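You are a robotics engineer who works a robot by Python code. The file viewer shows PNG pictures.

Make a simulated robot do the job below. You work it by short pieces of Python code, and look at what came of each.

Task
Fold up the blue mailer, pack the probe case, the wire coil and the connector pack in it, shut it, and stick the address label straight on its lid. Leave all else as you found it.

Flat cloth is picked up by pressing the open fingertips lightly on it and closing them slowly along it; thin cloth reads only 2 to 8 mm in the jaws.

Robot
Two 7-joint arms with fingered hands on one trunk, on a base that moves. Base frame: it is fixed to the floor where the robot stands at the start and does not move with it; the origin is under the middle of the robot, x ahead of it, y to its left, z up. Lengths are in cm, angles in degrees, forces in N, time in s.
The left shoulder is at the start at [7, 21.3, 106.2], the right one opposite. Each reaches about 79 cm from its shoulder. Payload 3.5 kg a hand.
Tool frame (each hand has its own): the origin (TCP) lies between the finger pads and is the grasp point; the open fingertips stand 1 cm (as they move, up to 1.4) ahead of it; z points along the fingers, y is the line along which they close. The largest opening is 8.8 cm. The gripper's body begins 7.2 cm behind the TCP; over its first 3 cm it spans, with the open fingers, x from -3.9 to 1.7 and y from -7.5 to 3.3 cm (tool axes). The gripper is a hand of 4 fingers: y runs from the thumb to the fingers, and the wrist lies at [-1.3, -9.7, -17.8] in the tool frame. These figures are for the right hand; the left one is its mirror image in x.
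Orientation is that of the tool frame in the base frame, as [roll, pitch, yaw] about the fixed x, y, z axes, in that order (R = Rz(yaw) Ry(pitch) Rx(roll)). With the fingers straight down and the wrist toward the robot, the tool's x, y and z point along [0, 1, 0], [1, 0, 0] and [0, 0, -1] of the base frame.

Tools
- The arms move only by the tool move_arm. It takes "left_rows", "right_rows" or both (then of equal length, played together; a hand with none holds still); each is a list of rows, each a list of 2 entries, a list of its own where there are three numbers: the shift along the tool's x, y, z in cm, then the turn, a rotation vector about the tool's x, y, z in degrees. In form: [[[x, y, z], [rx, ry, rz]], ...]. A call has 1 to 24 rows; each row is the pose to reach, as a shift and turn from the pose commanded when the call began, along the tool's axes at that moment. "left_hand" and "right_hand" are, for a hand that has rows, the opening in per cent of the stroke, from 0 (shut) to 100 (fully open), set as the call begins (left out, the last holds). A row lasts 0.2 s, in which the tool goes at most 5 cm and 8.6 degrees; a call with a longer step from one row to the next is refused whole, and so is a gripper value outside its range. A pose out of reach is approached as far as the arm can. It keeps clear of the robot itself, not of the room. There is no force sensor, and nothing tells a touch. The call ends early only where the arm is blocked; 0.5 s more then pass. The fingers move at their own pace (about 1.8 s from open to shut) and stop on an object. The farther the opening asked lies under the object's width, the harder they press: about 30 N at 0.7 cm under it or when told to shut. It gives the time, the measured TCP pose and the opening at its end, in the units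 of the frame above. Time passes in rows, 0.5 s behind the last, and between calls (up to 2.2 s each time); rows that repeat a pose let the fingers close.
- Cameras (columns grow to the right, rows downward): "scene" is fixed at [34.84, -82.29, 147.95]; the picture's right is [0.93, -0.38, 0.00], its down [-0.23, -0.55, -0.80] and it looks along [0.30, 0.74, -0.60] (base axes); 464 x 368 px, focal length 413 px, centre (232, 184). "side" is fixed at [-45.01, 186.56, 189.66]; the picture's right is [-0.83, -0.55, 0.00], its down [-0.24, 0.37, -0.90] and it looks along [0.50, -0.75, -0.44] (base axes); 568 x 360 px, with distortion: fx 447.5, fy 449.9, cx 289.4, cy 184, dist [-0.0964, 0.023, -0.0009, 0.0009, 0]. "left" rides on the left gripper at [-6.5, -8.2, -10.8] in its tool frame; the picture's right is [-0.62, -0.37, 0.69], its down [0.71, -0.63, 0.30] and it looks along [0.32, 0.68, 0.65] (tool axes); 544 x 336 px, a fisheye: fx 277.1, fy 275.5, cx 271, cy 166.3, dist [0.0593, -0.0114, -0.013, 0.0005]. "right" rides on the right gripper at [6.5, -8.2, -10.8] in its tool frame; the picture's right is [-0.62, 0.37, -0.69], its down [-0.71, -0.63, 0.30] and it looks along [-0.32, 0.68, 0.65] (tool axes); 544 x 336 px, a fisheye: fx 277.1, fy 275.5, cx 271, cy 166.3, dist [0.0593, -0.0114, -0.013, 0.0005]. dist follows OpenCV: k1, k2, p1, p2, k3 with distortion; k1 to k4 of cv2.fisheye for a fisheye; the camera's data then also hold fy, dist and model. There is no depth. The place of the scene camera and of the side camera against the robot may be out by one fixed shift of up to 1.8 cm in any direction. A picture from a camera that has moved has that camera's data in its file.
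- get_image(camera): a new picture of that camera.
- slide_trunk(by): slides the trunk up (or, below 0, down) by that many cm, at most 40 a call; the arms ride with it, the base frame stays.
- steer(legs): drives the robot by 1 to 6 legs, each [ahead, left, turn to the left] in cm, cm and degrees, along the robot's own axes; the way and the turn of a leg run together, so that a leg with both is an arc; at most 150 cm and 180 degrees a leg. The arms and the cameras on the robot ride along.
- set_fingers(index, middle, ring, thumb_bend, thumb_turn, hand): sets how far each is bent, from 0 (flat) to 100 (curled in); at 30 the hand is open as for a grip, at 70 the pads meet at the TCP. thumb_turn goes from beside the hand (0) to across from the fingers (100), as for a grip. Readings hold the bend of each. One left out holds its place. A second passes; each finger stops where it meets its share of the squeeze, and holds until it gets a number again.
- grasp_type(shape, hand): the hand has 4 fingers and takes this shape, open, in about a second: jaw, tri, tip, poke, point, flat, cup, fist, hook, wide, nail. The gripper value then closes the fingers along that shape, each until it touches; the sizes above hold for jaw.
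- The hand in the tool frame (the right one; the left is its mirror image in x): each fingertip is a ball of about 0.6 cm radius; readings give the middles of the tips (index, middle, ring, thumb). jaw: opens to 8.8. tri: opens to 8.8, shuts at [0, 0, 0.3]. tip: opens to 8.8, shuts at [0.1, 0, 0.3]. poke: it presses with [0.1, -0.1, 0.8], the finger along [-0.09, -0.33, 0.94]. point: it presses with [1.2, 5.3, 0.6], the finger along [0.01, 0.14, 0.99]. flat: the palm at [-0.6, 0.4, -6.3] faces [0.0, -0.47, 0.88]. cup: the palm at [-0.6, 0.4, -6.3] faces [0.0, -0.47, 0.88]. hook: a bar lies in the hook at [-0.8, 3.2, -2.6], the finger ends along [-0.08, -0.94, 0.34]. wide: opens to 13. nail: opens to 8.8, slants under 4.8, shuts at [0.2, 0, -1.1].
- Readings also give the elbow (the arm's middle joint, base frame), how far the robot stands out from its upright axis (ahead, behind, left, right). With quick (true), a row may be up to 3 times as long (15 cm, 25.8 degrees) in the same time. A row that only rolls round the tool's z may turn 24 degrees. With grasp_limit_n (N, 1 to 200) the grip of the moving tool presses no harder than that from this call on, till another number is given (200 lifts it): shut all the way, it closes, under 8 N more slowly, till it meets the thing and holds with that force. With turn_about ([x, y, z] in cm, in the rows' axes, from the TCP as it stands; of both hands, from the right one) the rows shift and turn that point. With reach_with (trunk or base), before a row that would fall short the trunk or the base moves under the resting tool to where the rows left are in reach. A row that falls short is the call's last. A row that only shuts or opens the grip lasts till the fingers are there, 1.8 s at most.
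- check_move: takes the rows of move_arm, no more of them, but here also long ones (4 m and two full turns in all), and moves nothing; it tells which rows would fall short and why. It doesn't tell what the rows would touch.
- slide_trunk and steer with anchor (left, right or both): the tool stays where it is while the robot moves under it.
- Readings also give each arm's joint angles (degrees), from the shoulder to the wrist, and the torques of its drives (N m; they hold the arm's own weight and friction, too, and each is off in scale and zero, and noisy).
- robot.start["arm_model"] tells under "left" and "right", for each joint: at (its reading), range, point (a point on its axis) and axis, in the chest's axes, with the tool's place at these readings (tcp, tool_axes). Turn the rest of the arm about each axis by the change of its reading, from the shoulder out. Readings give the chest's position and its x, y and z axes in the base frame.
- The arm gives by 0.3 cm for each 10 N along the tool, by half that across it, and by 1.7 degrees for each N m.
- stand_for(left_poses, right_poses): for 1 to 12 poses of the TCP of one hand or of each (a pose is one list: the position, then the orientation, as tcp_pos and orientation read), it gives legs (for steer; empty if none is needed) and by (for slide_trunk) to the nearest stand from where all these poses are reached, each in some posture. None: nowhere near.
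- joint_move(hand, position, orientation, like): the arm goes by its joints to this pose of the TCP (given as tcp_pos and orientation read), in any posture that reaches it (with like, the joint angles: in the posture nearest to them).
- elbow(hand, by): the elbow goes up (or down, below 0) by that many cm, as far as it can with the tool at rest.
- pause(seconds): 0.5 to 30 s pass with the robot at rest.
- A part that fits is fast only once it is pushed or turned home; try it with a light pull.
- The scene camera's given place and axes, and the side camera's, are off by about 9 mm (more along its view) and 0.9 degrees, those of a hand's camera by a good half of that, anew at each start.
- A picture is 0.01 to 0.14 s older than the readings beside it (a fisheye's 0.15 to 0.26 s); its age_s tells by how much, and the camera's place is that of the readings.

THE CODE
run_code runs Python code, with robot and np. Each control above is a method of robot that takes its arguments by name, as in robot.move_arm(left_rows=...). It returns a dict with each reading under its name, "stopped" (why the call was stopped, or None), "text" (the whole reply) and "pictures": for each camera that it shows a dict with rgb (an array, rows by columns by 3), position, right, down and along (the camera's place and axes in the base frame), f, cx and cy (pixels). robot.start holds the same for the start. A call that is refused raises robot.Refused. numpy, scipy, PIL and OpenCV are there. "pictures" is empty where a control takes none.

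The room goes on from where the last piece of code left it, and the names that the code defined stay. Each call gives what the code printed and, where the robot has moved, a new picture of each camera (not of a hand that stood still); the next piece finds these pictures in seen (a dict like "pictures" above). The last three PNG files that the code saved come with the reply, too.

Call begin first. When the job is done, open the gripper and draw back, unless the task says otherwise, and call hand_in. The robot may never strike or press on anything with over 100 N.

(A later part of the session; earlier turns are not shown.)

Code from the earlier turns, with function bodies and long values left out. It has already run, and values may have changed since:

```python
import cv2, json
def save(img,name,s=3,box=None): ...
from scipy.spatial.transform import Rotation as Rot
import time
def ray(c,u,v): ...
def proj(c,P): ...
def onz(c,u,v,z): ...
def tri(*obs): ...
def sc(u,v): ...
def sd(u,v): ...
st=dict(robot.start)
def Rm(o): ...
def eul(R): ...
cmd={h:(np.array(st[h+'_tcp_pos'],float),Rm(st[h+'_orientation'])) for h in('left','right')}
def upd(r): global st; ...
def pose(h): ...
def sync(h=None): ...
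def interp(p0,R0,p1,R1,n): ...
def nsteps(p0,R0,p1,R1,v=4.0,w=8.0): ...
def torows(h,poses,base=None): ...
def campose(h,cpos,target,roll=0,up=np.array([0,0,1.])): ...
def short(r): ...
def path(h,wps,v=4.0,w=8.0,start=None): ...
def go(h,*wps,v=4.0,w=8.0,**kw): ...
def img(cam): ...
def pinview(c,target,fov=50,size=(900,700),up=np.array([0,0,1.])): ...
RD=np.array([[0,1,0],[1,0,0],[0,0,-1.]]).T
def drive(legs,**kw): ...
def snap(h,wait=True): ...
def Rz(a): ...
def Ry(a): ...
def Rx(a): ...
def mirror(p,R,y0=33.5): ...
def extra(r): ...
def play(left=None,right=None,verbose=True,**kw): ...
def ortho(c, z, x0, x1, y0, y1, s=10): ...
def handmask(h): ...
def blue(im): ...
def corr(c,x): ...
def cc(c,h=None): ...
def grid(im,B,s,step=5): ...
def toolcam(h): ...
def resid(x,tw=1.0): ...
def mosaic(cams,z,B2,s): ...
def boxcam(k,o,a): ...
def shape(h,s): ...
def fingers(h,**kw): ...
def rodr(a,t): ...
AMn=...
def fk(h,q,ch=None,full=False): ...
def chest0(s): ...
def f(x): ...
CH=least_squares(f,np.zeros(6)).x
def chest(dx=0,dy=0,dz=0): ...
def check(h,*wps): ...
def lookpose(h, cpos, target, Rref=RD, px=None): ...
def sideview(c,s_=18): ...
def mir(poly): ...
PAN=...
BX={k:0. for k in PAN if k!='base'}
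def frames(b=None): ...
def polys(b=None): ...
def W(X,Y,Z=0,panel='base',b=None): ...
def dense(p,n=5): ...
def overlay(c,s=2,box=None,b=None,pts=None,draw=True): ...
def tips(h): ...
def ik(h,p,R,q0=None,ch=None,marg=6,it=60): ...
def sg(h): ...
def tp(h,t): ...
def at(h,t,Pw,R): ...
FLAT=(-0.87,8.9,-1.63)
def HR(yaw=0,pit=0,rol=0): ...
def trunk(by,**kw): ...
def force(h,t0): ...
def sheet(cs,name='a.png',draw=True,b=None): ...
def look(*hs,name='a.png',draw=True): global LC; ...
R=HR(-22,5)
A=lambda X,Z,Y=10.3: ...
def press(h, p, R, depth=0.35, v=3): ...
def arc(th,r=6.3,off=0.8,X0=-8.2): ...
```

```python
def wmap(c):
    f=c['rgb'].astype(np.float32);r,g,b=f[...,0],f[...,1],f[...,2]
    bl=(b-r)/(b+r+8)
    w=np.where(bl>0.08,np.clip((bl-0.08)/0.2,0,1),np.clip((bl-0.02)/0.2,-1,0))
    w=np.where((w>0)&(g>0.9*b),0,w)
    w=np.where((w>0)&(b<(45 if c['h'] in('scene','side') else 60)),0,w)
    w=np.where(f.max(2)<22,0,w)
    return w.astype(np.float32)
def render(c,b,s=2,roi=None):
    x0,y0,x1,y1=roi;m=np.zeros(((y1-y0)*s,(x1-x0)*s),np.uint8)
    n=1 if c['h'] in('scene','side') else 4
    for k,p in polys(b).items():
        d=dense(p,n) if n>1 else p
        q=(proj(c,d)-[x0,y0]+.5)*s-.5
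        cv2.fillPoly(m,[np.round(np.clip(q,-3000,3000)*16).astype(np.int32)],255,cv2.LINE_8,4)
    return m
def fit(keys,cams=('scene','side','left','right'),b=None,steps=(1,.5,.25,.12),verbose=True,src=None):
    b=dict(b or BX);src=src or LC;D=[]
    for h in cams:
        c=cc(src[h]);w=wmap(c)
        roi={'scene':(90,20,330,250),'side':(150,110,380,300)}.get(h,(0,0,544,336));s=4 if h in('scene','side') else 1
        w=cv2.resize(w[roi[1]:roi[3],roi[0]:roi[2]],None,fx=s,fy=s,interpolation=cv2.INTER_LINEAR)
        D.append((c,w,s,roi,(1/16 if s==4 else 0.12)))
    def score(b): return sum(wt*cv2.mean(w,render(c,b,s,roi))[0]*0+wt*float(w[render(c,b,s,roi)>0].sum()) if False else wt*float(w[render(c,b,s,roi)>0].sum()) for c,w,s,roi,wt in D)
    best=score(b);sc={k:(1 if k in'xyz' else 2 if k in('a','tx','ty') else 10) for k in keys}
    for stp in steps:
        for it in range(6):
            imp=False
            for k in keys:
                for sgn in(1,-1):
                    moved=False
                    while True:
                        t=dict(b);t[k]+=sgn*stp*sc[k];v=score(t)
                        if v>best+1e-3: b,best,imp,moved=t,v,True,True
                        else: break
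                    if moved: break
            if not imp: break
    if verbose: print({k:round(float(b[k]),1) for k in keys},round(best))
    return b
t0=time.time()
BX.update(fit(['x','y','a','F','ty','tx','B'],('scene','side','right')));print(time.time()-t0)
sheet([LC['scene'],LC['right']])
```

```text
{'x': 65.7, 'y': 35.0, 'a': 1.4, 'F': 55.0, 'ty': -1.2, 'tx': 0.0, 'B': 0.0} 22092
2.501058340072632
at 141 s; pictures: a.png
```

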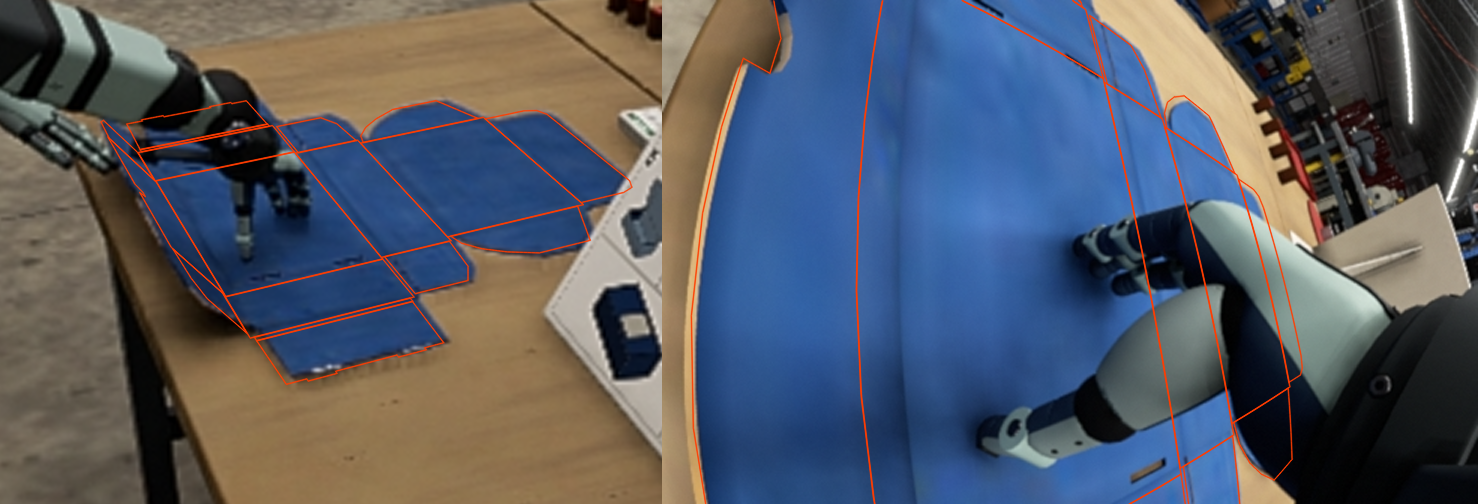

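```python
from scipy.ndimage import map_coordinates
PK=list(PAN);PM={}
for k in PK:
    p=np.array(PAN[k][1]);m=np.zeros((700,700),np.uint8)
    cv2.fillPoly(m,[np.round((p+[20,32])*10).astype(np.int32)],1);PM[k]=cv2.erode(m,np.ones((3,3),np.uint8))
ES={}
for k in PK:
    p=np.array(PAN[k][1]);pp=[];tt=[]
    segs=[(p[i],p[(i+1)%len(p)]) for i in range(len(p))]
    if k=='base': segs=[(np.array([s*2.6,t*12.4]),np.array([s*5.9,t*12.4])) for s in(1,-1) for t in(1,-1)]
    for a,b_ in segs:
        Ln=np.linalg.norm(b_-a);n=int(round(Ln/1.2))
        for j in range(n): pp.append(a+(b_-a)*(j+.5)/n);tt.append((b_-a)/Ln)
    ES[k]=(np.c_[pp,np.zeros(len(pp))],np.c_[tt,np.zeros(len(pp))])
PV={k:np.c_[np.array(PAN[k][1]),np.zeros(len(PAN[k][1]))] for k in PK}
PD={k:dense(PV[k],4) for k in PK}
EI=np.concatenate([[i]*len(ES[k][0]) for i,k in enumerate(PK)])
def visible(T,Pw,o,own=None):
    vis=np.ones(len(Pw),bool)
    for i,k in enumerate(PK):
        R,t=T[k];a=(Pw-t)@R;b_=(o-t)@R
        s=np.where((a[:,2]*b_[2]<0)&(np.abs(a[:,2])>0.12))[0]
        if not len(s): continue
        lam=a[s,2]/(a[s,2]-b_[2]);x=a[s,:2]+lam[:,None]*(b_[:2]-a[s,:2])
        ij=np.clip(np.round((x+[20,32])*10).astype(int),0,699);vis[s[PM[k][ij[:,1],ij[:,0]]>0]]=False
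    return vis
def prep(cs):
    D=[]
    for c0 in cs:
        c=cc(c0);h=c['h'];w=wmap(c)
        roi={'scene':(90,10,330,250),'side':(150,110,380,300)}.get(h,(0,0,544,336));s=3 if h in('scene','side') else 1
        near=cv2.dilate((w>0.5).astype(np.uint8),np.ones((3,3),np.uint8)).astype(np.float32)
        g=np.log(c['rgb'].astype(np.float32).mean(2)+15);g=cv2.GaussianBlur(g,(0,0),.7 if s==3 else 1.2)
        gx=cv2.Sobel(g,cv2.CV_32F,1,0)/8*near;gy=cv2.Sobel(g,cv2.CV_32F,0,1)/8*near
        w=cv2.resize(w[roi[1]:roi[3],roi[0]:roi[2]],None,fx=s,fy=s,interpolation=cv2.INTER_LINEAR)
        D.append((c,w,s,roi,(1 if s==3 else 0.15),gx,gy))
    return D
def score(b,D,lam=1.5):
    T=frames(b);tot=0
    E=np.concatenate([ES[k][0]@T[k][0].T+T[k][1] for k in PK]);Et=np.concatenate([ES[k][1]@T[k][0].T for k in PK])
    for c,w,s,roi,wt,gx,gy in D:
        V=PV if s==3 else PD
        allp=np.concatenate([V[k]@T[k][0].T+T[k][1] for k in PK]);q=np.round(np.clip((proj(c,allp)-roi[:2]+.5)*s-.5,-3000,3000)*16).astype(np.int32)
        m=np.zeros(w.shape,np.uint8);i=0
        for k in PK:
            cv2.fillPoly(m,[q[i:i+len(V[k])]],1,cv2.LINE_8,4);i+=len(V[k])
        tot+=wt*cv2.mean(w,m)[0]*cv2.countNonZero(m)/s/s
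        v=visible(T,E,c['position']);u=proj(c,E[v]);t=proj(c,E[v]+Et[v]*1.2)-u;ln=np.linalg.norm(t,axis=1)+1e-6
        ex=map_coordinates(gx,u.T[::-1],order=1);ey=map_coordinates(gy,u.T[::-1],order=1)
        e=np.abs(ex*t[:,1]-ey*t[:,0])/ln-0.5*np.abs(ex*t[:,0]+ey*t[:,1])/ln
        tot+=lam*(1 if s==3 else .5)*np.sum(np.tanh(e/(0.04 if s==3 else 0.02))*np.minimum(ln,14))*.5
    return tot
def cma(f,n,sig=1,iters=40,seed=0):
    rng=np.random.default_rng(seed);lam=max(12,2*n+4);mu=lam//2;w=np.log(mu+.5)-np.log(np.arange(1,mu+1));w/=w.sum();mue=1/(w@w)
    m=np.zeros(n);C=np.eye(n);ps=np.zeros(n);cs=(mue+2)/(n+mue+5);cm=min(.5,3*mue/((n+2)**2+mue));best=(f(m),m)
    for it in range(iters):
        A=np.linalg.cholesky(C);z=rng.standard_normal((lam,n));y=z@A.T;v=np.array([f(m+sig*a) for a in y]);o=np.argsort(-v)[:mu]
        if v[o[0]]>best[0]: best=(v[o[0]],m+sig*y[o[0]])
        m=m+sig*(w@y[o]);ps=(1-cs)*ps+np.sqrt(cs*(2-cs)*mue)*(w@z[o]);C=(1-cm)*C+cm*(y[o].T*w)@y[o]
        sig*=np.exp(cs/(1+cs)*(np.linalg.norm(ps)/np.sqrt(n-.5)-1))
    v=f(m)
    return (v,m) if v>best[0] else best
def fit(keys,cams=('scene','side','left','right'),b=None,sig=1,iters=45,src=None,apply=True):
    if isinstance(keys,str): keys=keys.split()
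    b=dict(b or BX);D=prep(src or [LC[h] for h in cams])
    sc=np.array([(.5 if k in('x','y') else .15 if k=='z' else 1.5 if k in('a','tx','ty') else 9) for k in keys])
    def mk(x):
        t=dict(b)
        for k,d in zip(keys,x*sc): t[k]=float(b[k]+d)
        return t
    v,x=cma(lambda x:score(mk(x),D)-0.5*x@x/sig**2,len(keys),sig,iters)
    t=mk(x);print({k:round(t[k],1) for k in keys},round(v))
    if apply: BX.update(t)
    return t
t0=time.time()
fit('x y a F ty tx B SL SR',('scene','side','right','left'));print(time.time()-t0)
sheet([LC['scene'],LC['right']])
```

```text
{'x': 66.8, 'y': 35.5, 'a': 0.7, 'F': 45.3, 'ty': -1.2, 'tx': 0.5, 'B': -1.4, 'SL': 1.9, 'SR': 0.9} 28378
17.69845676422119
at 141 s; pictures: a.png
```

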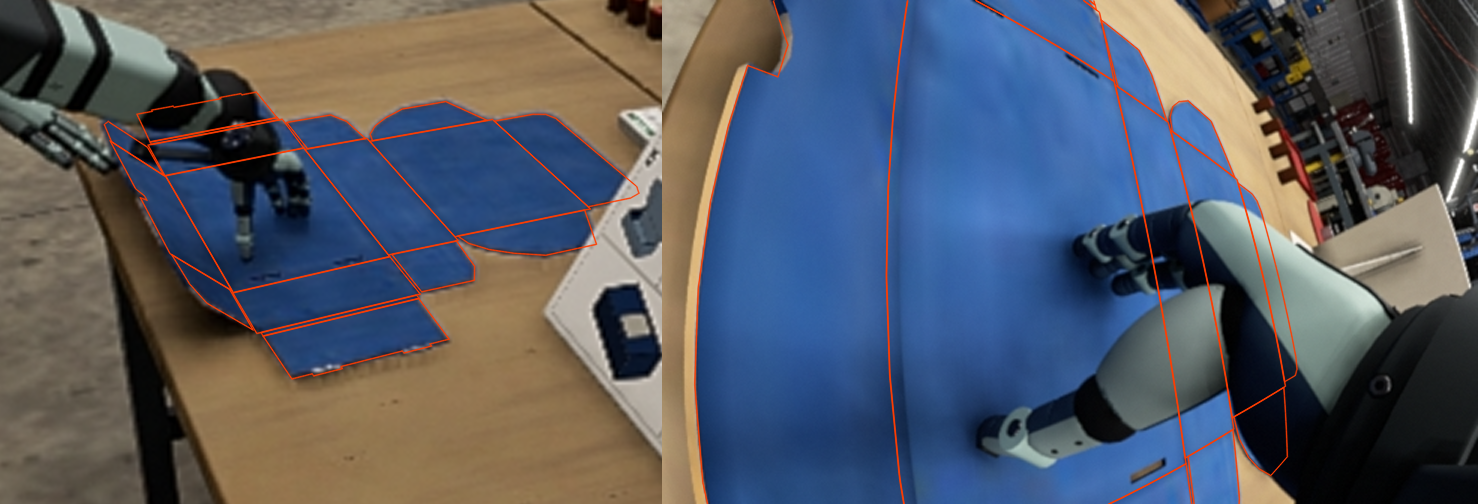

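```python
go('left',(cmd['left'][0]+[-3,0,-1.5],None),(cmd['left'][0]+[-5,0,0],None),v=1)
look()
BX['F']=25;BX['ty']=0;BX['tx']=0;BX['B']=0;BX['SL']=0;BX['SR']=0
fit('x y a F',('scene','side','right','left'),iters=30,sig=1.5)
sheet([LC['scene'],LC['left']])
```

```text
t=145.2 stop=None
 left: [38.26 45.6  83.72] [-175.1   -0.3   73.1] w=0.0 err=[-0.07 -0.34 -0.22] rot=[ 0.26 -0.18 -0.07]
 right: [64.18 30.16 81.28] [179.    0.9 140.1] w=8.28 err=[0.17 0.29 0.8 ] rot=[ 0.19 -1.33 -0.06]
{'x': 67.0, 'y': 35.4, 'a': 0.0, 'F': 20.8} 30637
at 146 s; pictures: scene, right, left, side, a.png
```

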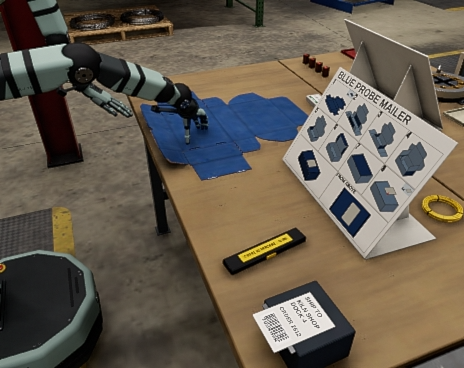

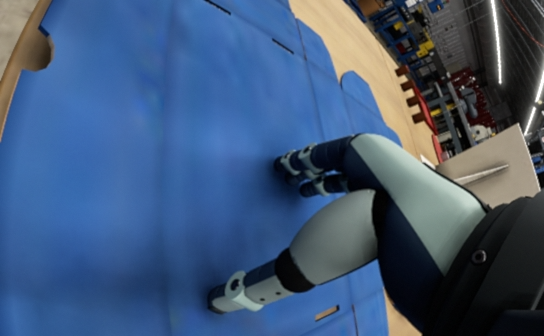

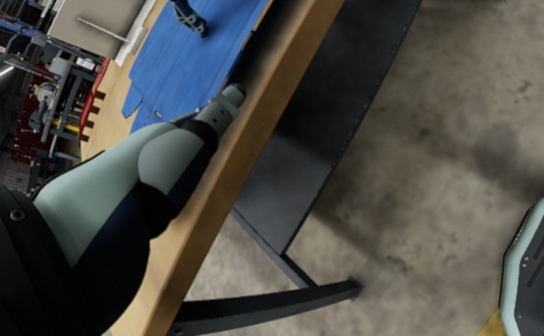

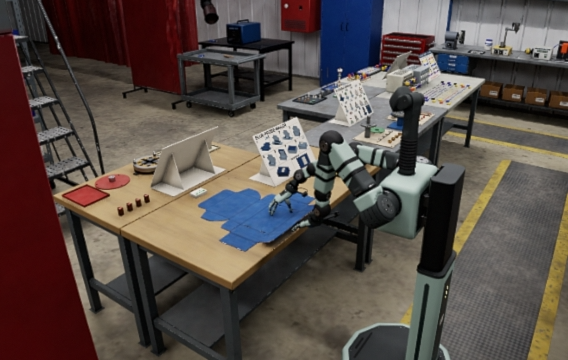

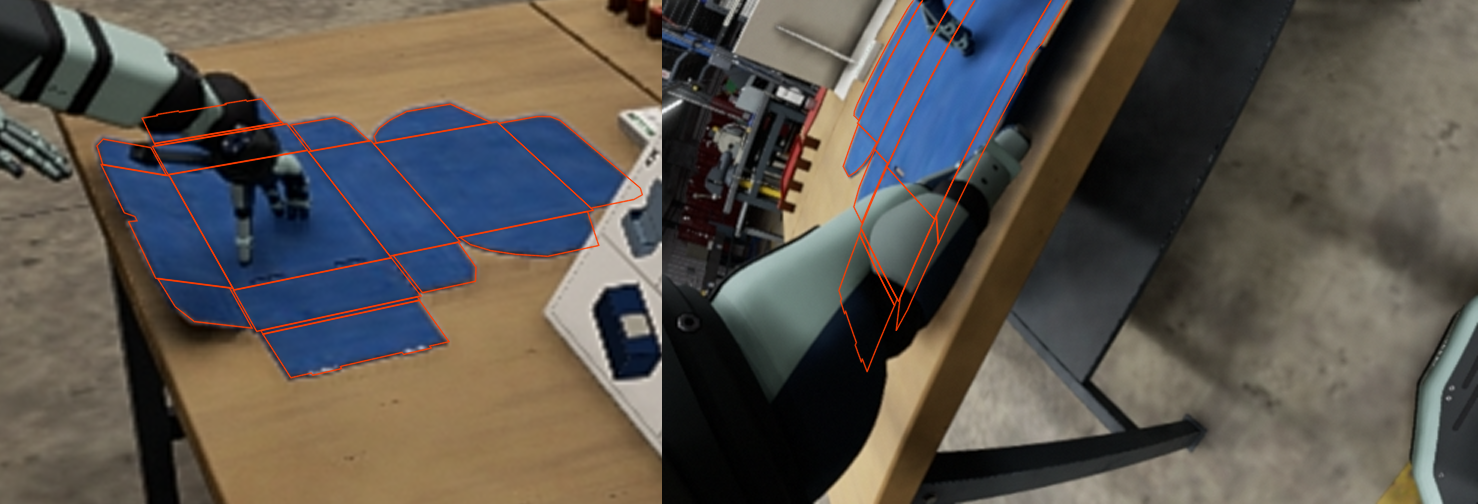

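```python
def handsph(h,ft=None):
    ft=np.array(st[h+'_fingertips'] if ft is None else ft,float).copy();ft[:,0]*=sg(h)
    S_=[('flange',(-1.3,-5,-11.5),3.4),('flange',(-1.3,-7,-14),3.8),('wrist',(-1.3,-9.7,-17.8),4.8),('cam',(7,-9.2,-11.8),2.3),('cam',(4,-7.5,-12),1.2)]
    for x in(-2.6,-0.9,0.8):
        for y,z in((-2,-9.4),(0.3,-8.2),(2.4,-7.1)): S_.append(('palm',(x,y,z),1.3))
    for i,kn in enumerate(((1.2,3,-6.8),(-0.9,3.3,-6.6),(-3,3,-6.8))):
        kn=np.array(kn);t=ft[i];d=t-kn;Ln=np.linalg.norm(d);u=d/Ln;n=np.array([0,u[2],-u[1]]);l1,l2=4.1,3.7
        a=min(l1,(l1*l1-l2*l2+Ln*Ln)/(2*Ln));mid=kn+u*a+n*np.sqrt(max(0,l1*l1-a*a))*(.55 if Ln>5.5 else 1)
        for s in(.33,.66,1): S_.append(('f%d'%i,kn+(mid-kn)*s,.85))
        for s in(.33,.66): S_.append(('f%d'%i,mid+(t-mid)*s,.72))
        S_.append(('tip%d'%i,t,.62))
    b=np.array([0.8,-1.8,-8]);t=ft[3];Ln=np.linalg.norm(t-b);mid=(b+t)/2+np.array([0,-1,0])*np.sqrt(max(0,4.5**2-Ln*Ln/4))*.8
    for s,r in((.3,1.5),(.6,1.4),(1,1.0)): S_.append(('th',b+(mid-b)*s,r))
    for s in(.33,.66): S_.append(('th',mid+(t-mid)*s,.85))
    S_.append(('tip3',t,.65))
    Pp=np.array([s[1] for s in S_],float);Pp[:,0]*=sg(h)
    return [s[0] for s in S_],Pp,np.array([s[2] for s in S_])
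def pdist(k,T,Pw):
    a=(Pw-T[k][1])@T[k][0];poly=np.array(PAN[k][1],np.float32)
    d2=np.array([max(0,-cv2.pointPolygonTest(poly,(float(x),float(y)),True)) for x,y in a[:,:2]])
    return np.hypot(d2,np.maximum(0,np.abs(a[:,2]+.1)-.1))
ZT=80.05
def clear(h,ps,b=None,ft=None,other=None,thr=0.8,skip=()):
    nm,Pp,rad=handsph(h,ft);out={}
    if isinstance(ps,tuple): ps=[ps]
    bs=b if isinstance(b,list) else [b]*len(ps)
    oh='left' if h=='right' else 'right';on,oP,orad=handsph(oh)
    os_=other if isinstance(other,list) else [other or cmd[oh]]*len(ps)
    for j,((p,R),bb,(po,Ro)) in enumerate(zip(ps,bs,os_)):
        T=frames(bb);Pw=p+Pp@R.T;ds={k:pdist(k,T,Pw)-rad for k in PK if k not in skip}
        ds['table']=np.where(Pw[:,0]>50-rad,Pw[:,2]-ZT-rad,9)
        ds['other']=(np.linalg.norm(Pw[:,None]-(po+oP@Ro.T)[None],axis=2)-orad[None]).min(1)-rad-1.5
        for k,d in ds.items():
            for i in np.where(d<thr)[0]:
                key=(k,nm[i])
                if key not in out or d[i]<out[key][0]: out[key]=(round(float(d[i]),1),j)
    return ' '.join(f'{k[0]}/{k[1]}:{v[0]}@{v[1]}' for k,v in sorted(out.items(),key=lambda kv:kv[1][0])[:12]) or 'clear'
def withb(**kw): return dict(BX,**kw)
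go('right',(cmd['right'][0]+[0,0,3],None),verbose=False)
ch=chest(13,0,-2)
Rr_=HR(70,0);pr=W(0,-2,1.15);print(ik('right',pr,Rr_,ch=ch))
for yaw,pit in((-35,5),(-45,0),(-25,10)):
    R=HR(yaw,pit);A=lambda X,Z,Y=4:at('left',FLAT,W(X,Y,Z),R)
    ths=[21,35,50,70,90,110,125];ps=[A(*arc(t,5.9,.85)) for t in ths]
    print(ik('left',*A(-17,1.2),ch=ch),ik('left',*ps[-1],ch=ch),clear('left',ps,[withb(F=t) for t in ths],other=(pr,Rr_),thr=.3))
print(clear('right',[(pr,Rr_)]*7,[withb(F=t) for t in ths],skip=['base']))
```

```text
(array([115.,   1.,  18.,  78., -17., -19., -57.]), 0.0)
(array([135., -17.,   1., 138., -27.,  28., -29.]), 3.88) (array([141.,   4.,  12., 129.,  -5.,  16., -31.]), 0.0) F/f1:-0.7@0 F/f2:-0.7@3 F/tip2:-0.6@3 F/f0:-0.1@0 F/tip0:0.0@0 F/tip1:0.0@6
(array([122., -17., -21., 138., -61.,  30., -62.]), 2.9) (array([137.,  10.,   6., 127., -17.,  15., -51.]), 0.0) F/f1:-0.7@0 F/f2:-0.6@3 F/tip2:-0.6@5 F/tip1:0.0@6 F/f0:0.1@0 F/tip0:0.1@0
(array([ 96.,  27.,  78., 138.,  78.,  26.,  -6.]), 3.17) (array([144.,  -2.,  19., 128.,   5.,  11., -11.]), 0.0) F/f1:-0.7@0 F/f2:-0.6@2 F/tip2:-0.5@2 F/f0:-0.3@0 F/tip0:-0.2@0 F/tip1:0.0@6
table/tip0:0.3@0 table/tip1:0.3@6 table/tip3:0.4@6 table/tip2:0.6@6 F/th:0.7@6
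at 147 s; pictures: scene, right, side
```

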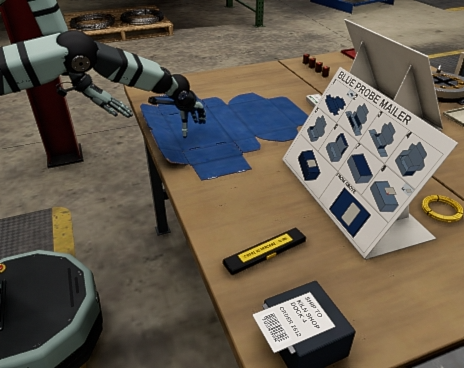

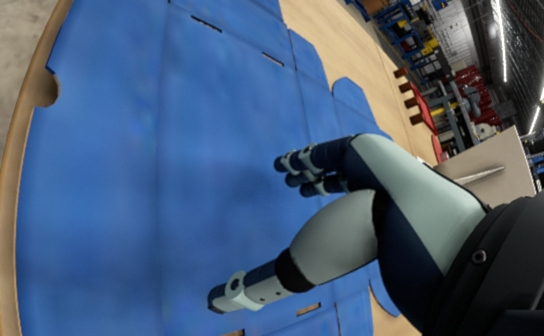

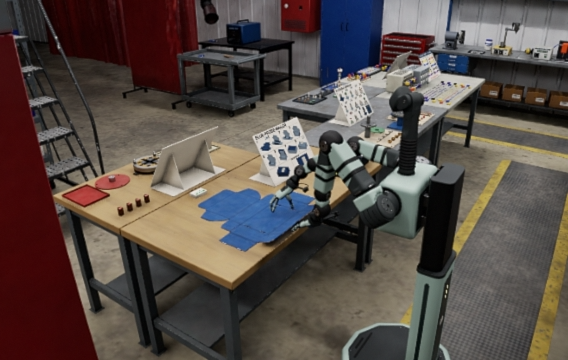

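```python
Q0={'left':[130,20,10,100,0,0,-20],'right':[130,20,-10,100,0,0,20]}
def chest(dx=0,dy=0,dz=0,da=0):
    t,R=chest0(st);t=t+R@CH[:3];R=R@Rot.from_rotvec(CH[3:],degrees=True).as_matrix()
    b=np.array([*st['robot x, y, heading'][:2],0]);return b+Rz(da)@(t-b)+np.array([dx,dy,dz]),Rz(da)@R
def qcost(h,q,e):
    rg=AMn[h]['rg'].copy();rg[3]=(45,144);m=np.minimum(q-rg[:,0],rg[:,1]-q)
    return e*10+np.sum(np.maximum(0,25-m)**2)/100
def stand(req,xs=range(-6,23,4),ys=(0,),zs=(-6,0,6),das=(0,),top=4):
    res=[];x0=st['robot x, y, heading'][0]
    for x in xs:
      for dy in ys:
        for dz in zs:
          for da in das:
            ch=chest(x-x0,dy,dz,da);c=0;qs=[]
            for h,ps in req.items():
                q=Q0[h];cs=[]
                for p,R in ps:
                    q,e=ik(h,p,R,q0=q,ch=ch,it=40);cs.append(qcost(h,q,e));qs.append(int(q[3]))
                c+=max(cs)
            res.append((round(c,1),x,dy,dz,da,qs))
    res.sort(key=lambda r:r[0])
    for r in res[:top]: print(r)
    return res[0]
def moveto(x,y=None,a=0):
    x0,y0,a0=st['robot x, y, heading'];y=y0 if y is None else y
    d=Rz(-a0)@np.array([x-x0,y-y0,0])
    if abs(a-a0)>3: return drive([[float(d[0]),float(d[1]),0],[0,0,float(a-a0)]])
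    return drive([[float(d[0]),float(d[1]),float(a-a0)]])
R=HR(-20,0);A=lambda X,Z,Y=4:at('left',FLAT,W(X,Y,Z),R)
stand({'right':[(pr,Rr_)],'left':[A(-17,1.2),A(*arc(125,5.9,.85))]},xs=range(-2,10,2),ys=(-4,0,4))
```

```text
(np.float64(5.1), 8, 0, 6, 0, [64, 136, 124])
(np.float64(5.2), 6, 4, 6, 0, [58, 130, 117])
(np.float64(5.3), 4, 4, 6, 0, [53, 128, 113])
(np.float64(5.4), 8, 4, 6, 0, [66, 132, 121])
at 147 s; pictures: none, as the robot has not moved
```

```python
go('left',(cmd['left'][0]+[0,0,10],None),verbose=False)
moveto(6,36);trunk(3)
go('right',(pr+[0,0,4],Rr_),verbose=False)
press('right',pr,Rr_,0.8)
print(check('left',A(-18,6),A(-18,1.2),A(-15,1.1),A(*arc(125,5.9,.85))))
go('left',A(-18,7),A(-18,1.3),v=3);sync('left')
go('left',A(-15.3,1.2),*[A(*arc(t,r,.95)) for t,r in((28,6.3),(36,6.1),(45,5.9),(55,5.9),(65,5.9),(75,5.9),(85,5.9),(92,5.9))],v=.8)
BX['F']=90
look();fit('x y a F',iters=25);sheet([LC['scene'],LC['left']])
```

```text
t=150.9 stop=None
 left: [48.44 47.7  93.77] [-175.    -0.4   72.8] w=0.0 err=[0. 0. 0.] rot=[0. 0. 0.]
 right: [73.79 32.1  83.57] [-179.7    0.3  140.1] w=8.27 err=[0. 0. 0.] rot=[0. 0. 0.] [6.05, 35.78, -0.1]
t=151.9 stop=None
 left: [48.42 47.82 96.63] [-174.9   -0.4   72.8] w=0.0 err=[0. 0. 0.] rot=[0. 0. 0.]
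 right: [73.95 32.03 86.52] [-179.7    0.2  140.1] w=8.27 err=[0. 0. 0.] rot=[0. 0. 0.] [10.26, 36.08, 114.8]
press right [ 0.39 -0.08  0.66] tips z [80.96 80.9  81.23 80.79] F [-3.83 -2.76 12.03]
every row is in reach
t=159.5 stop=None
 left: [40.32 41.3  79.78] [-178.8    0.7   68.9] w=0.0 err=[-0.   -0.33  0.03] rot=[-0.23  1.37 -1.16]
 right: [67.39 33.47 81.04] [178.9   0.6 160.3] w=7.82 err=[0.4  0.05 0.61] rot=[ 0.83 -0.94  0.26]
t=163.8 stop=None
 left: [49.06 42.02 84.53] [179.4  -0.2  71.1] w=0.0 err=[-0.32  0.39  0.15] rot=[-0.01 -0.63  1.05]
 right: [67.67 33.6  81.08] [178.8   0.6 160.1] w=7.77 err=[0.68 0.18 0.65] rot=[ 0.92 -0.97  0.06]
{'x': 67.2, 'y': 35.3, 'a': -1.2, 'F': 86.4} 20341
at 164 s; pictures: scene, right, left, side, a.png
```

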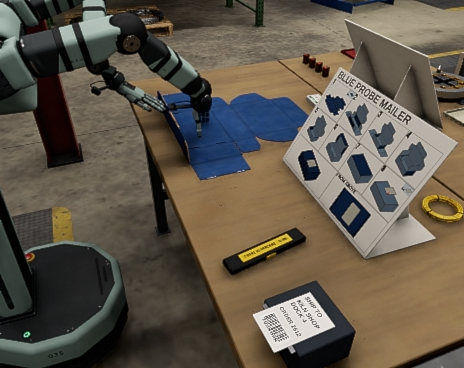

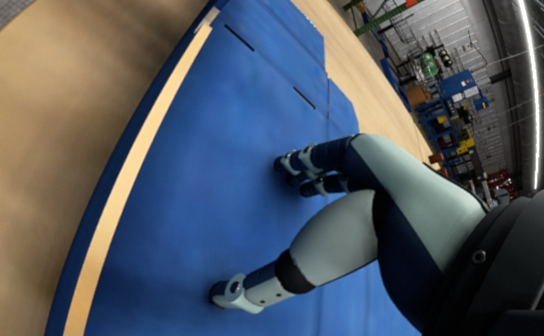

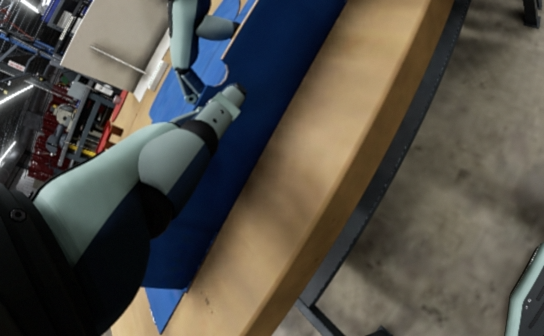

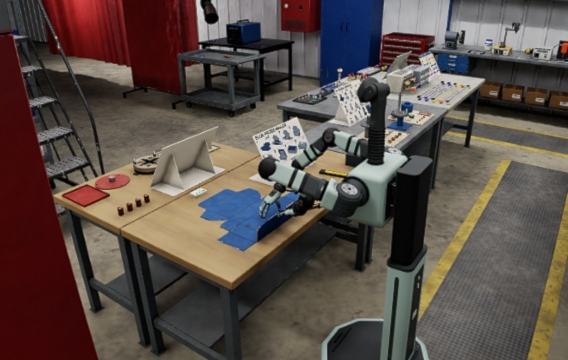

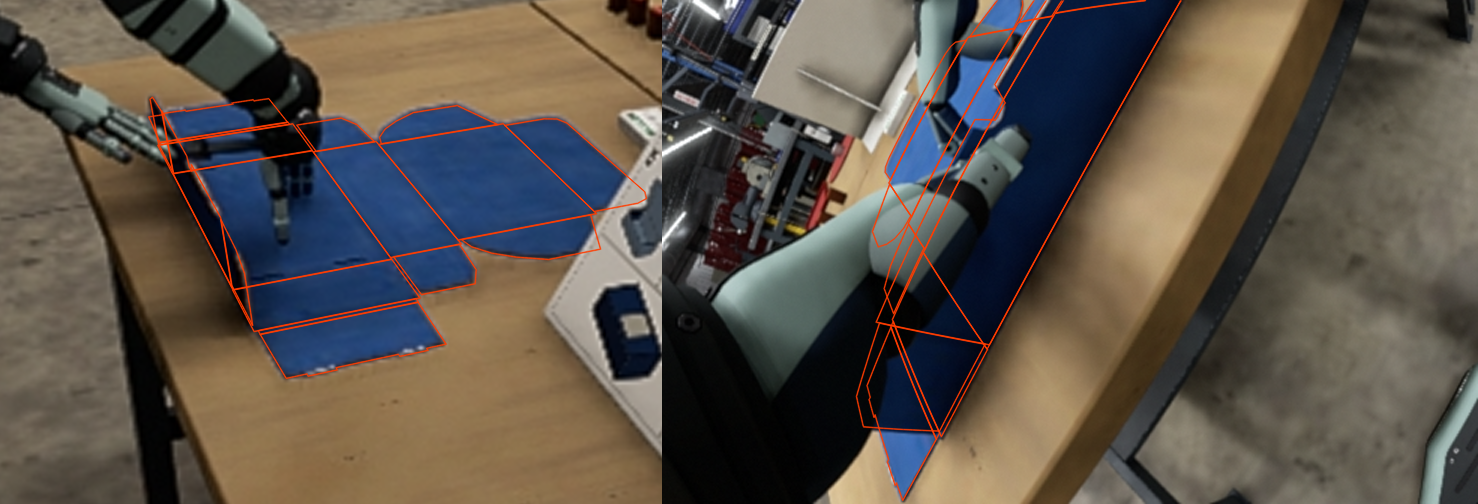

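```python
go('left',*[A(*arc(t,5.9,.85)) for t in(100,108,116,122)],v=.8)
BX['F']=118
look();fit('x y a F',iters=20);c1=LC['scene']
go('left',*[A(*arc(t,6.1,.85)) for t in(110,95,80,65)],A(-14,7),v=1.2)
BX['F']=90
look();fit('x y a F',iters=25);sheet([LC['scene'],LC['left']])
```

```text
t=166.4 stop=None
 left: [52.56 42.21 84.35] [178.6  -0.4  70.6] w=0.0 err=[-0.27  0.56  0.44] rot=[-0.09 -1.45  0.55]
 right: [67.55 33.46 81.15] [178.7   0.7 160.1] w=8.36 err=[0.56 0.04 0.72] rot=[ 0.98 -1.1   0.06]
{'x': 67.1, 'y': 35.4, 'a': -1.2, 'F': 116.1} 25231
t=170.4 stop=None
 left: [44.32 42.34 85.68] [179.4  -0.1  70.7] w=0.0 err=[-0.21  0.4   0.23] rot=[-0.11 -0.6   0.65]
 right: [67.53 33.51 81.13] [178.8   0.6 160. ] w=7.79 err=[0.54 0.09 0.7 ] rot=[ 0.92 -0.97 -0.04]
{'x': 67.2, 'y': 35.8, 'a': -1.7, 'F': 80.8} 23856
at 171 s; pictures: scene, right, left, side, a.png
```

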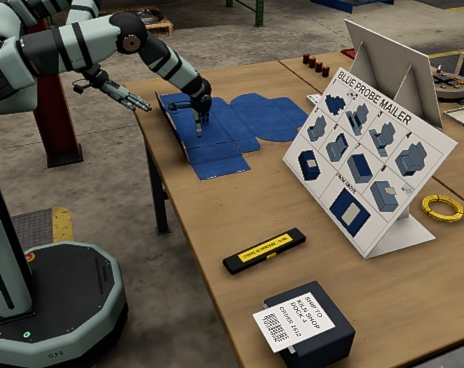

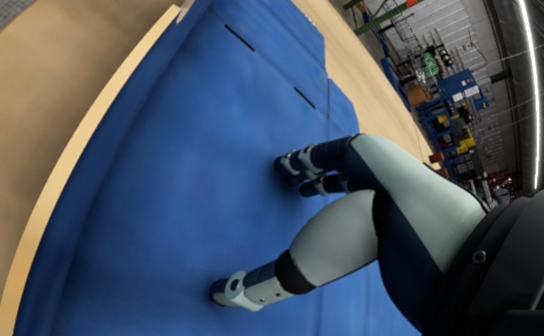

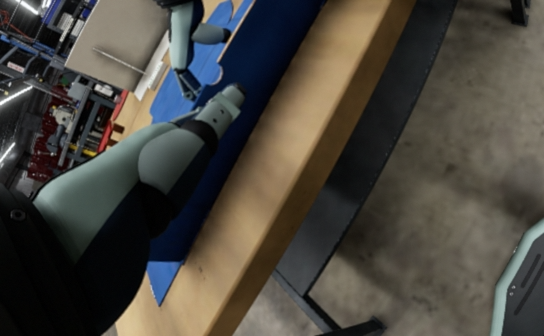

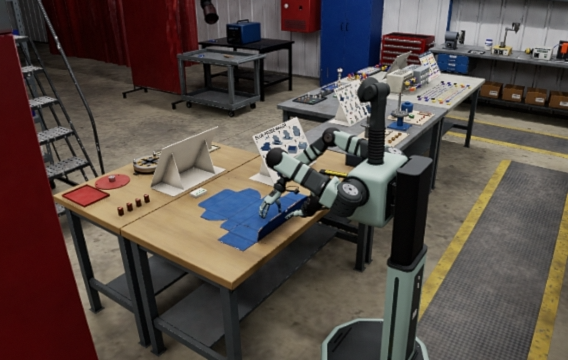

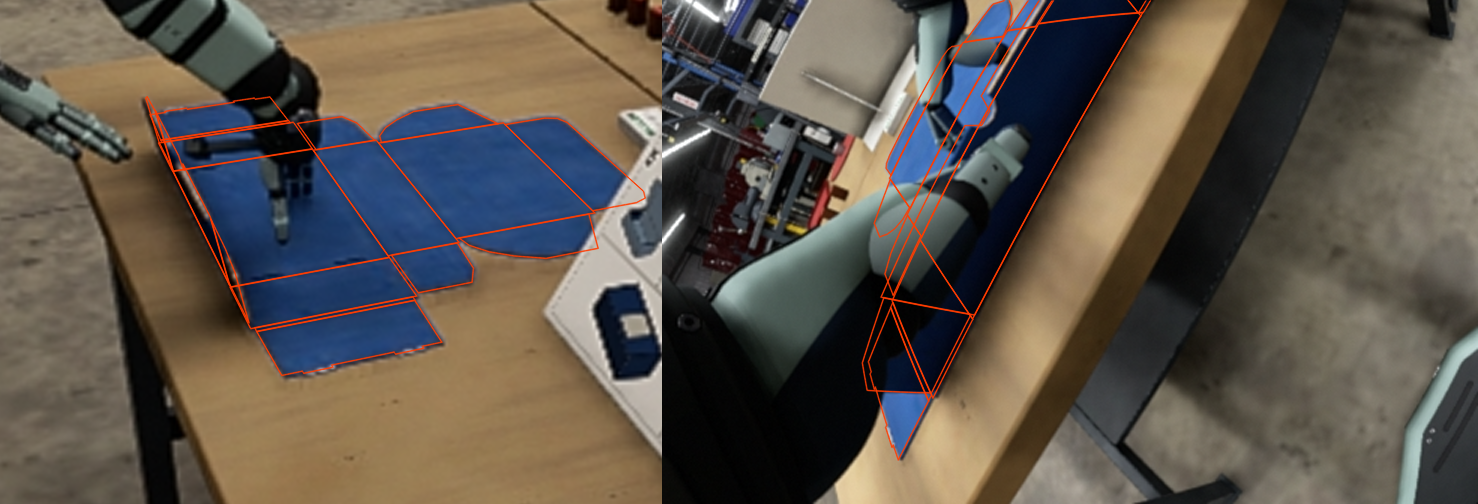

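```python
BX.update(x=67.15,y=35.5,a=-1.3)
go('right',(cmd['right'][0]+[0,0,2],None),verbose=False)
Rr_=HR(65,0);press('right',W(1.6,-2,1.15),Rr_,0.8)
R=HR(-20,6);A=lambda X,Z,Y=4:at('left',FLAT,W(X,Y,Z),R)
go('left',A(-12.5,6));sync('left')
go('left',*[A(*arc(t,5.9,.85)) for t in(80,90,100,108,116,124,130,134)],v=.9)
BX['F']=128
look();fit('x y a F',iters=20);c1=LC['scene']
go('left',*[A(*arc(t,6.1,.85)) for t in(120,110,95,80)],A(-14,9),v=1.2)
BX['F']=90
look();fit('F',iters=15);sheet([LC['scene'],LC['right']])
```

```text
press right [ 0.4  -0.18  0.62] tips z [80.88 80.84 81.15 80.85] F [-4.69 -2.08 11.2 ]
t=177.5 stop=None
 left: [45.75 42.5  85.81] [-175.1   -0.5   69.8] w=0.0 err=[-0.27  0.25  0.42] rot=[ 0.08 -1.21  1.1 ]
 right: [69.27 33.39 81.15] [178.9   0.6 154.1] w=8.81 err=[ 0.57 -0.07  0.72] rot=[ 0.72 -1.02  0.41]
t=180.6 stop=None
 left: [54.27 42.25 84.28] [-174.9   -0.1   69. ] w=0.0 err=[0.46 0.18 0.05] rot=[-0.23 -0.88  0.3 ]
 right: [69.35 33.38 81.08] [179.    0.8 153.7] w=8.32 err=[ 0.65 -0.08  0.65] rot=[ 0.54 -1.16  0.01]
{'x': 67.7, 'y': 35.8, 'a': -2.1, 'F': 130.1} 27451
t=183.7 stop=None
 left: [45.35 42.85 88.2 ] [-174.3   -0.1   68.8] w=0.0 err=[ 0.24  0.13 -0.19] rot=[-0.02 -0.32  0.1 ]
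 right: [69.31 33.43 81.07] [178.9   0.8 153.7] w=8.18 err=[ 0.61 -0.03  0.64] rot=[ 0.63 -1.2   0.01]
{'F': 89.4} 22094
at 184 s; pictures: scene, right, left, side, a.png
```

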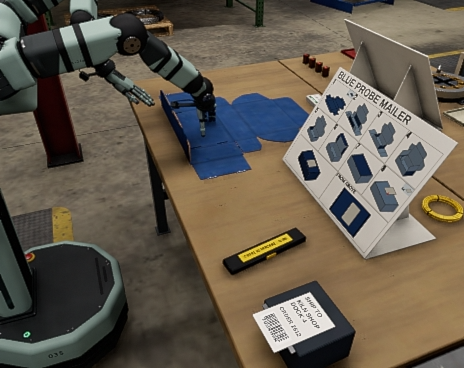

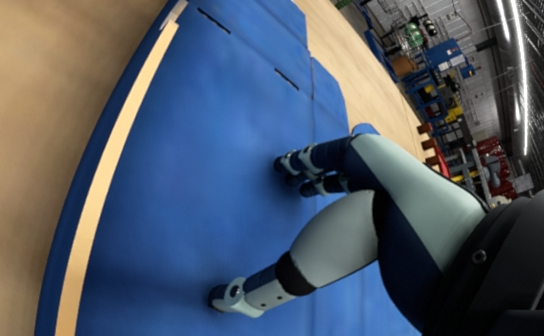

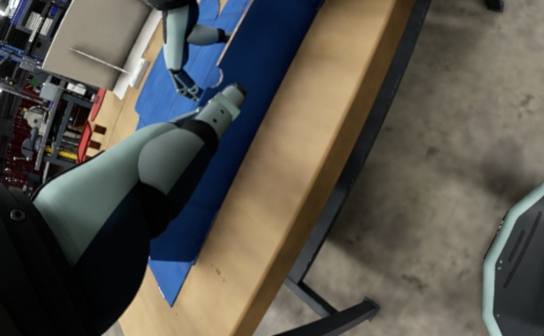

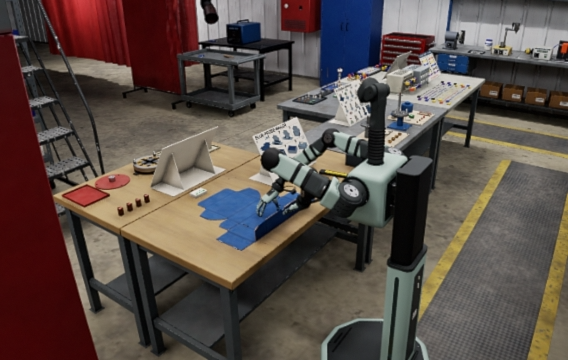

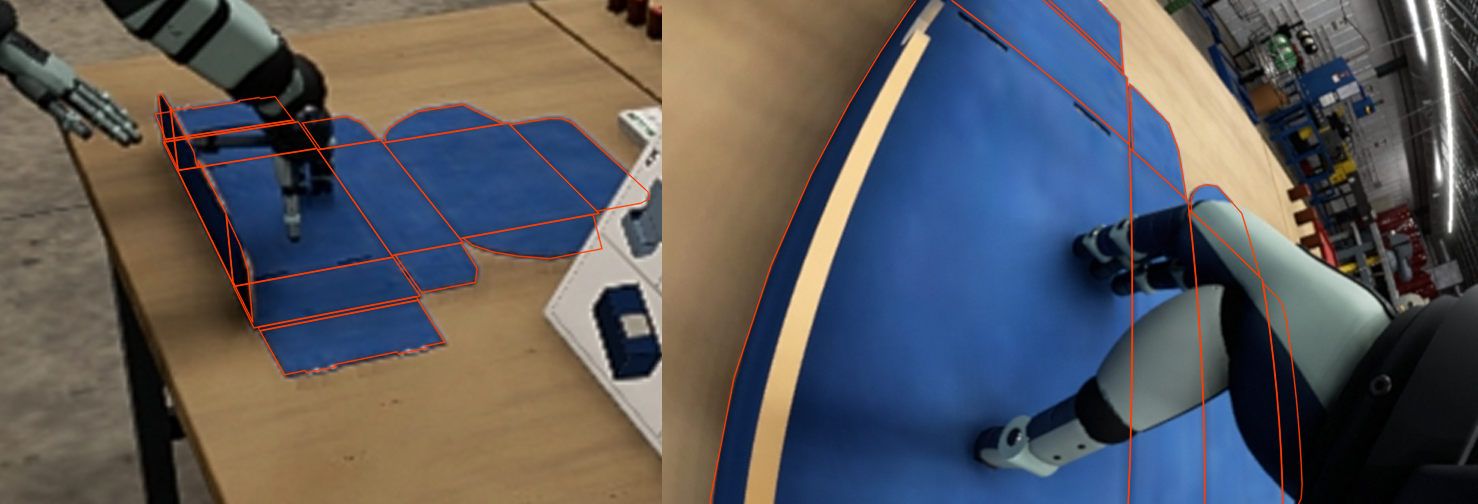

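```python
go('right',(cmd['right'][0]+[0,0,1.2],None),verbose=False)
go('left',([58,66,98],HR(-20,10)),verbose=False)
look();fit('x y a F',('scene','side','left'),iters=25,sig=.6)
R=Ry(5)@RD
THJ=(0.03,-5.0,0.1)
p0=at('right',THJ,W(-6,0,1.3),R);print(clear('right',path('right',[p0]),skip=['base']))
go('right',p0,v=2);sync('right')
tgt=np.array([52-8.2+0.65,35.5,81.4])
ps=path('right',[at('right',THJ,W(-7.5,0,1.3),R),at('right',THJ,tgt,R)],v=1.2);print(check('right',ps[-1]))
play(right=ps)
go('right',(cmd['right'][0]+[2,0,0],None),(cmd['right'][0]+[2,0,10],None),verbose=False)
BX.update(x=52,y=35.5,a=0);look();fit('x y a F',('scene','side','left'),iters=30,sig=1.5);sheet([LC['scene'],LC['left']])
```

```text
{'x': 67.7, 'y': 35.7, 'a': -1.9, 'F': 93.6} 14297
table/tip0:-0.3@7 table/tip1:-0.3@7 table/tip2:-0.0@7 table/tip3:0.7@7 table/f1:0.7@7
t=190.0 stop=None
 left: [58.29 65.87 97.79] [-170.1   -0.2   67.8] w=0.0 err=[ 0.29 -0.13 -0.21] rot=[ 0.15 -0.17 -0.14]
 right: [67.24 36.07 81.38] [-176.6   -0.1   89.8] w=8.8 err=[0.55 0.18 0.33] rot=[ 0.1 -1.6 -0.2]
every row is in reach
t=193.6 stop=None
 left: [58.26 65.84 97.84] [-170.1   -0.3   67.6] w=0.0 err=[ 0.26 -0.16 -0.16] rot=[ 0.24 -0.21 -0.34]
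 right: [49.64 35.27 81.74] [-175.4   -0.1   90. ] w=8.8 err=[ 0.2  -0.2   0.68] rot=[ 0.1 -0.4 -0. ]
{'x': 51.9, 'y': 35.5, 'a': -2.7, 'F': 92.2} 20253
at 196 s; pictures: scene, right, left, side, a.png
```

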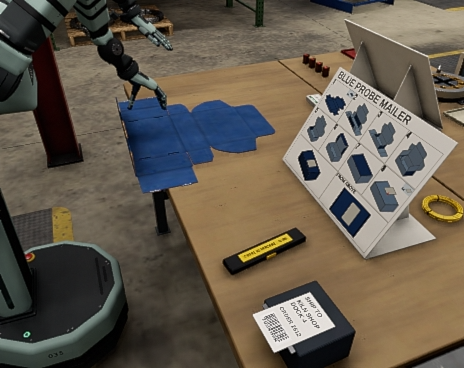

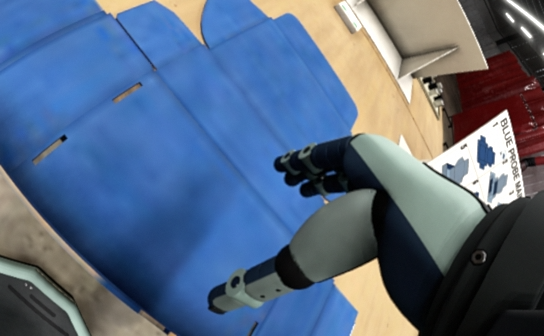

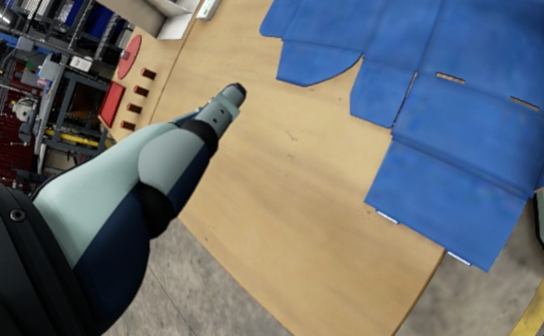

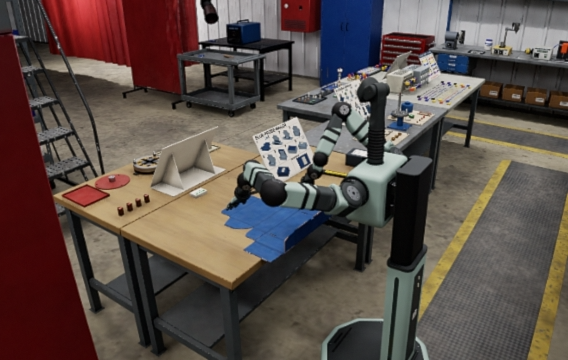

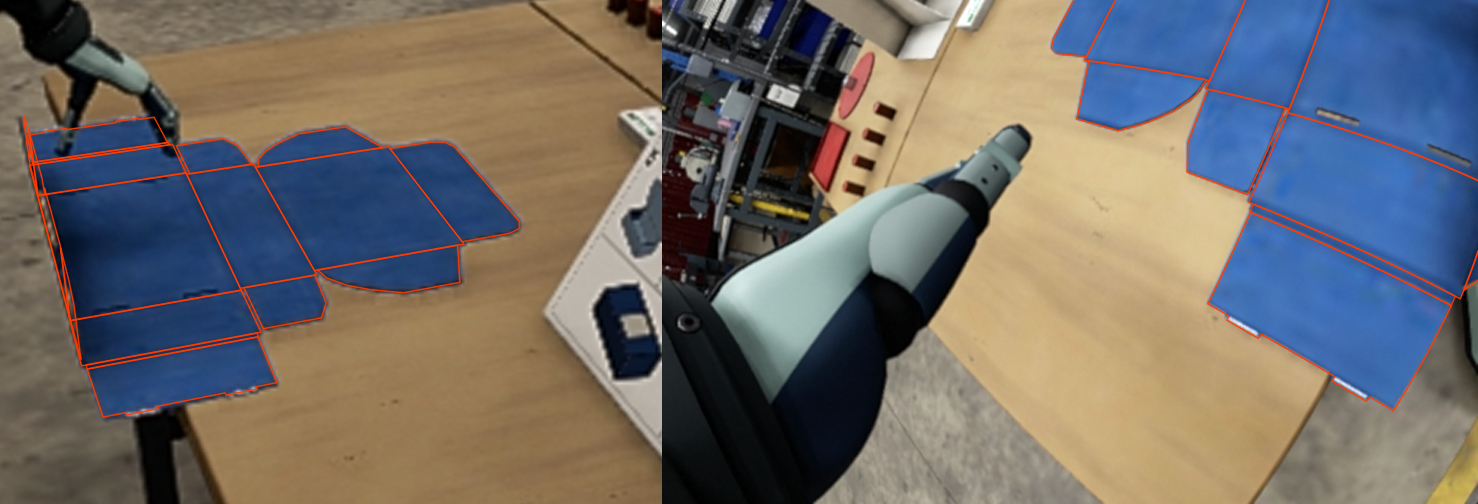

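```python
shape('left','hook');upd(robot.pause(seconds=1));print(st['left_fingertips'])
HOOK=(-0.82,3.05,-0.89)
Rr_=HR(60,0);pr=W(25.3,-6,1.15)
R=HR(-12,-10);A=lambda X,Z,Y=7:at('left',HOOK,W(X,Y,Z),R)
def arcB(th,r=6.3,off=0.9,X0=31.7):
    t=np.radians(th);return (X0+r*np.cos(t)+off*np.sin(t),r*np.sin(t)-off*np.cos(t))
ths=[20,40,60,80,100,110];ps=[A(40.3,.45),A(38.2,.45)]+[A(*arcB(t)) for t in ths]
print(clear('left',ps,[BX,withb(tuck=8)]+[withb(tuck=t) for t in ths],other=(pr,Rr_),thr=1))
print(clear('right',[(pr,Rr_)]*6,[withb(tuck=t) for t in ths],skip=['lid'],other=ps[2:]))
stand({'right':[(pr,Rr_)],'left':[ps[0],ps[-1]]},xs=(18,21),ys=(-14,-9,-4),zs=(-14,-9,-4),das=(0,-10))
```

```text
[[-0.7, 2.79, -1.4], [0.91, 3.1, -0.93], [2.38, 2.55, -1.32], [-4.21, 4.14, -3.51]]
tuck/f1:-0.7@2 tuck/f2:-0.7@3 tuck/tip0:-0.6@5 tuck/tip2:-0.6@1 tuck/f0:-0.6@3 tuck/tip1:-0.4@1 table/tip1:-0.1@0 table/tip2:0.2@1 table/tip0:0.3@0 other/cam:0.6@0 table/f1:0.7@0 tuck/tip3:0.9@4
tuck/f2:-0.8@5 table/tip1:0.2@5 table/tip0:0.3@0 tuck/palm:0.3@5 tuck/f1:0.4@5 table/tip3:0.5@5 table/tip2:0.6@5 tuck/tip2:0.8@5
(np.float64(0.2), 18, -4, -14, 0, [92, 77, 107])
(np.float64(0.2), 21, -4, -14, 0, [101, 87, 115])
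(np.float64(0.2), 21, -4, -9, 0, [99, 84, 114])
(np.float64(0.4), 18, -4, -9, 0, [91, 75, 107])
at 198 s; pictures: scene, left, side
```

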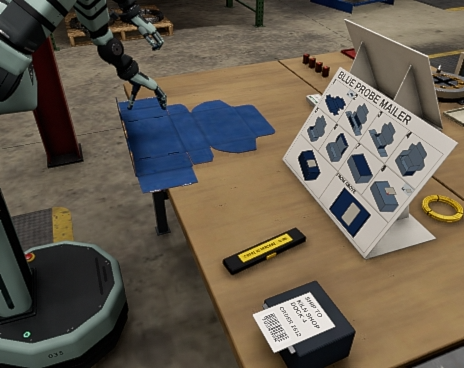

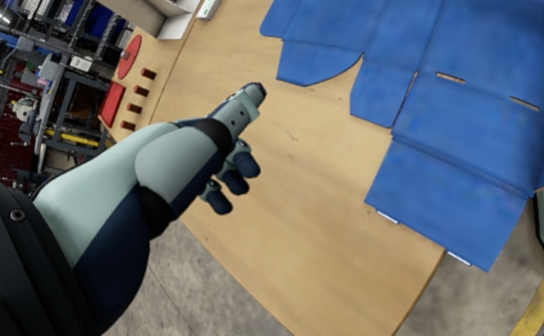

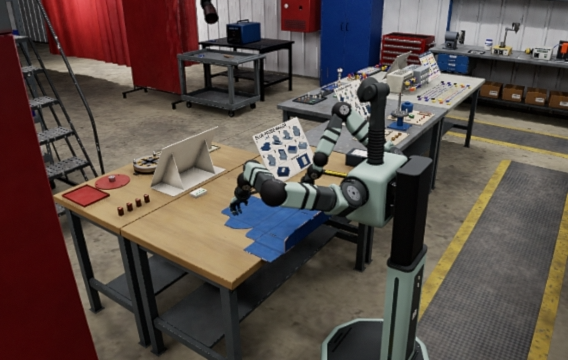

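```python
play(right=path('right',[([58,24,103],HR(40,5))]),left=path('left',[([60,56,104],HR(-12,0))]),verbose=False)
trunk(-10);moveto(18,32)
shape('left','nail');play(left=[cmd['left']]*9,left_hand=40,verbose=False)
print(st['left_fingertips'],st['left_bend'])
fingers('left',thumb_turn=0,thumb_bend=40);upd(robot.pause(seconds=2))
print(st['left_fingertips'],st['left_bend'])
```

```text
t=200.9 stop=None
 left: [60.09 55.92 93.55] [179.9  -0.1  75.3] w=3.98 err=[0. 0. 0.] rot=[0. 0. 0.]
 right: [58.11 23.51 92.92] [-173.9   -1.1  127.6] w=8.8 err=[0. 0. 0.] rot=[0. 0. 0.] [9.66, 36.11, 104.59]
t=203.0 stop=None
 left: [72.28 52.41 93.53] [179.8  -0.4  75.7] w=3.98 err=[0. 0. 0.] rot=[0. 0. 0.]
 right: [70.53 19.74 92.88] [-174.    -0.6  127.7] w=8.8 err=[0. 0. 0.] rot=[0. 0. 0.] [18.17, 32.35, -0.1]
[[-0.17, 2.42, -0.99], [0.84, -0.28, -3.93], [2.09, -0.61, -4.61], [0.01, -2.53, -1.24]] [62.0, 93.0, 95.0, 42.0, 100.0]
[[-0.17, 2.42, -0.99], [0.84, -0.28, -3.93], [2.09, -0.61, -4.61], [-7.42, -2.91, -3.16]] [62.0, 93.0, 95.0, 37.0, 37.0]
at 210 s; pictures: scene, right, left, side
```

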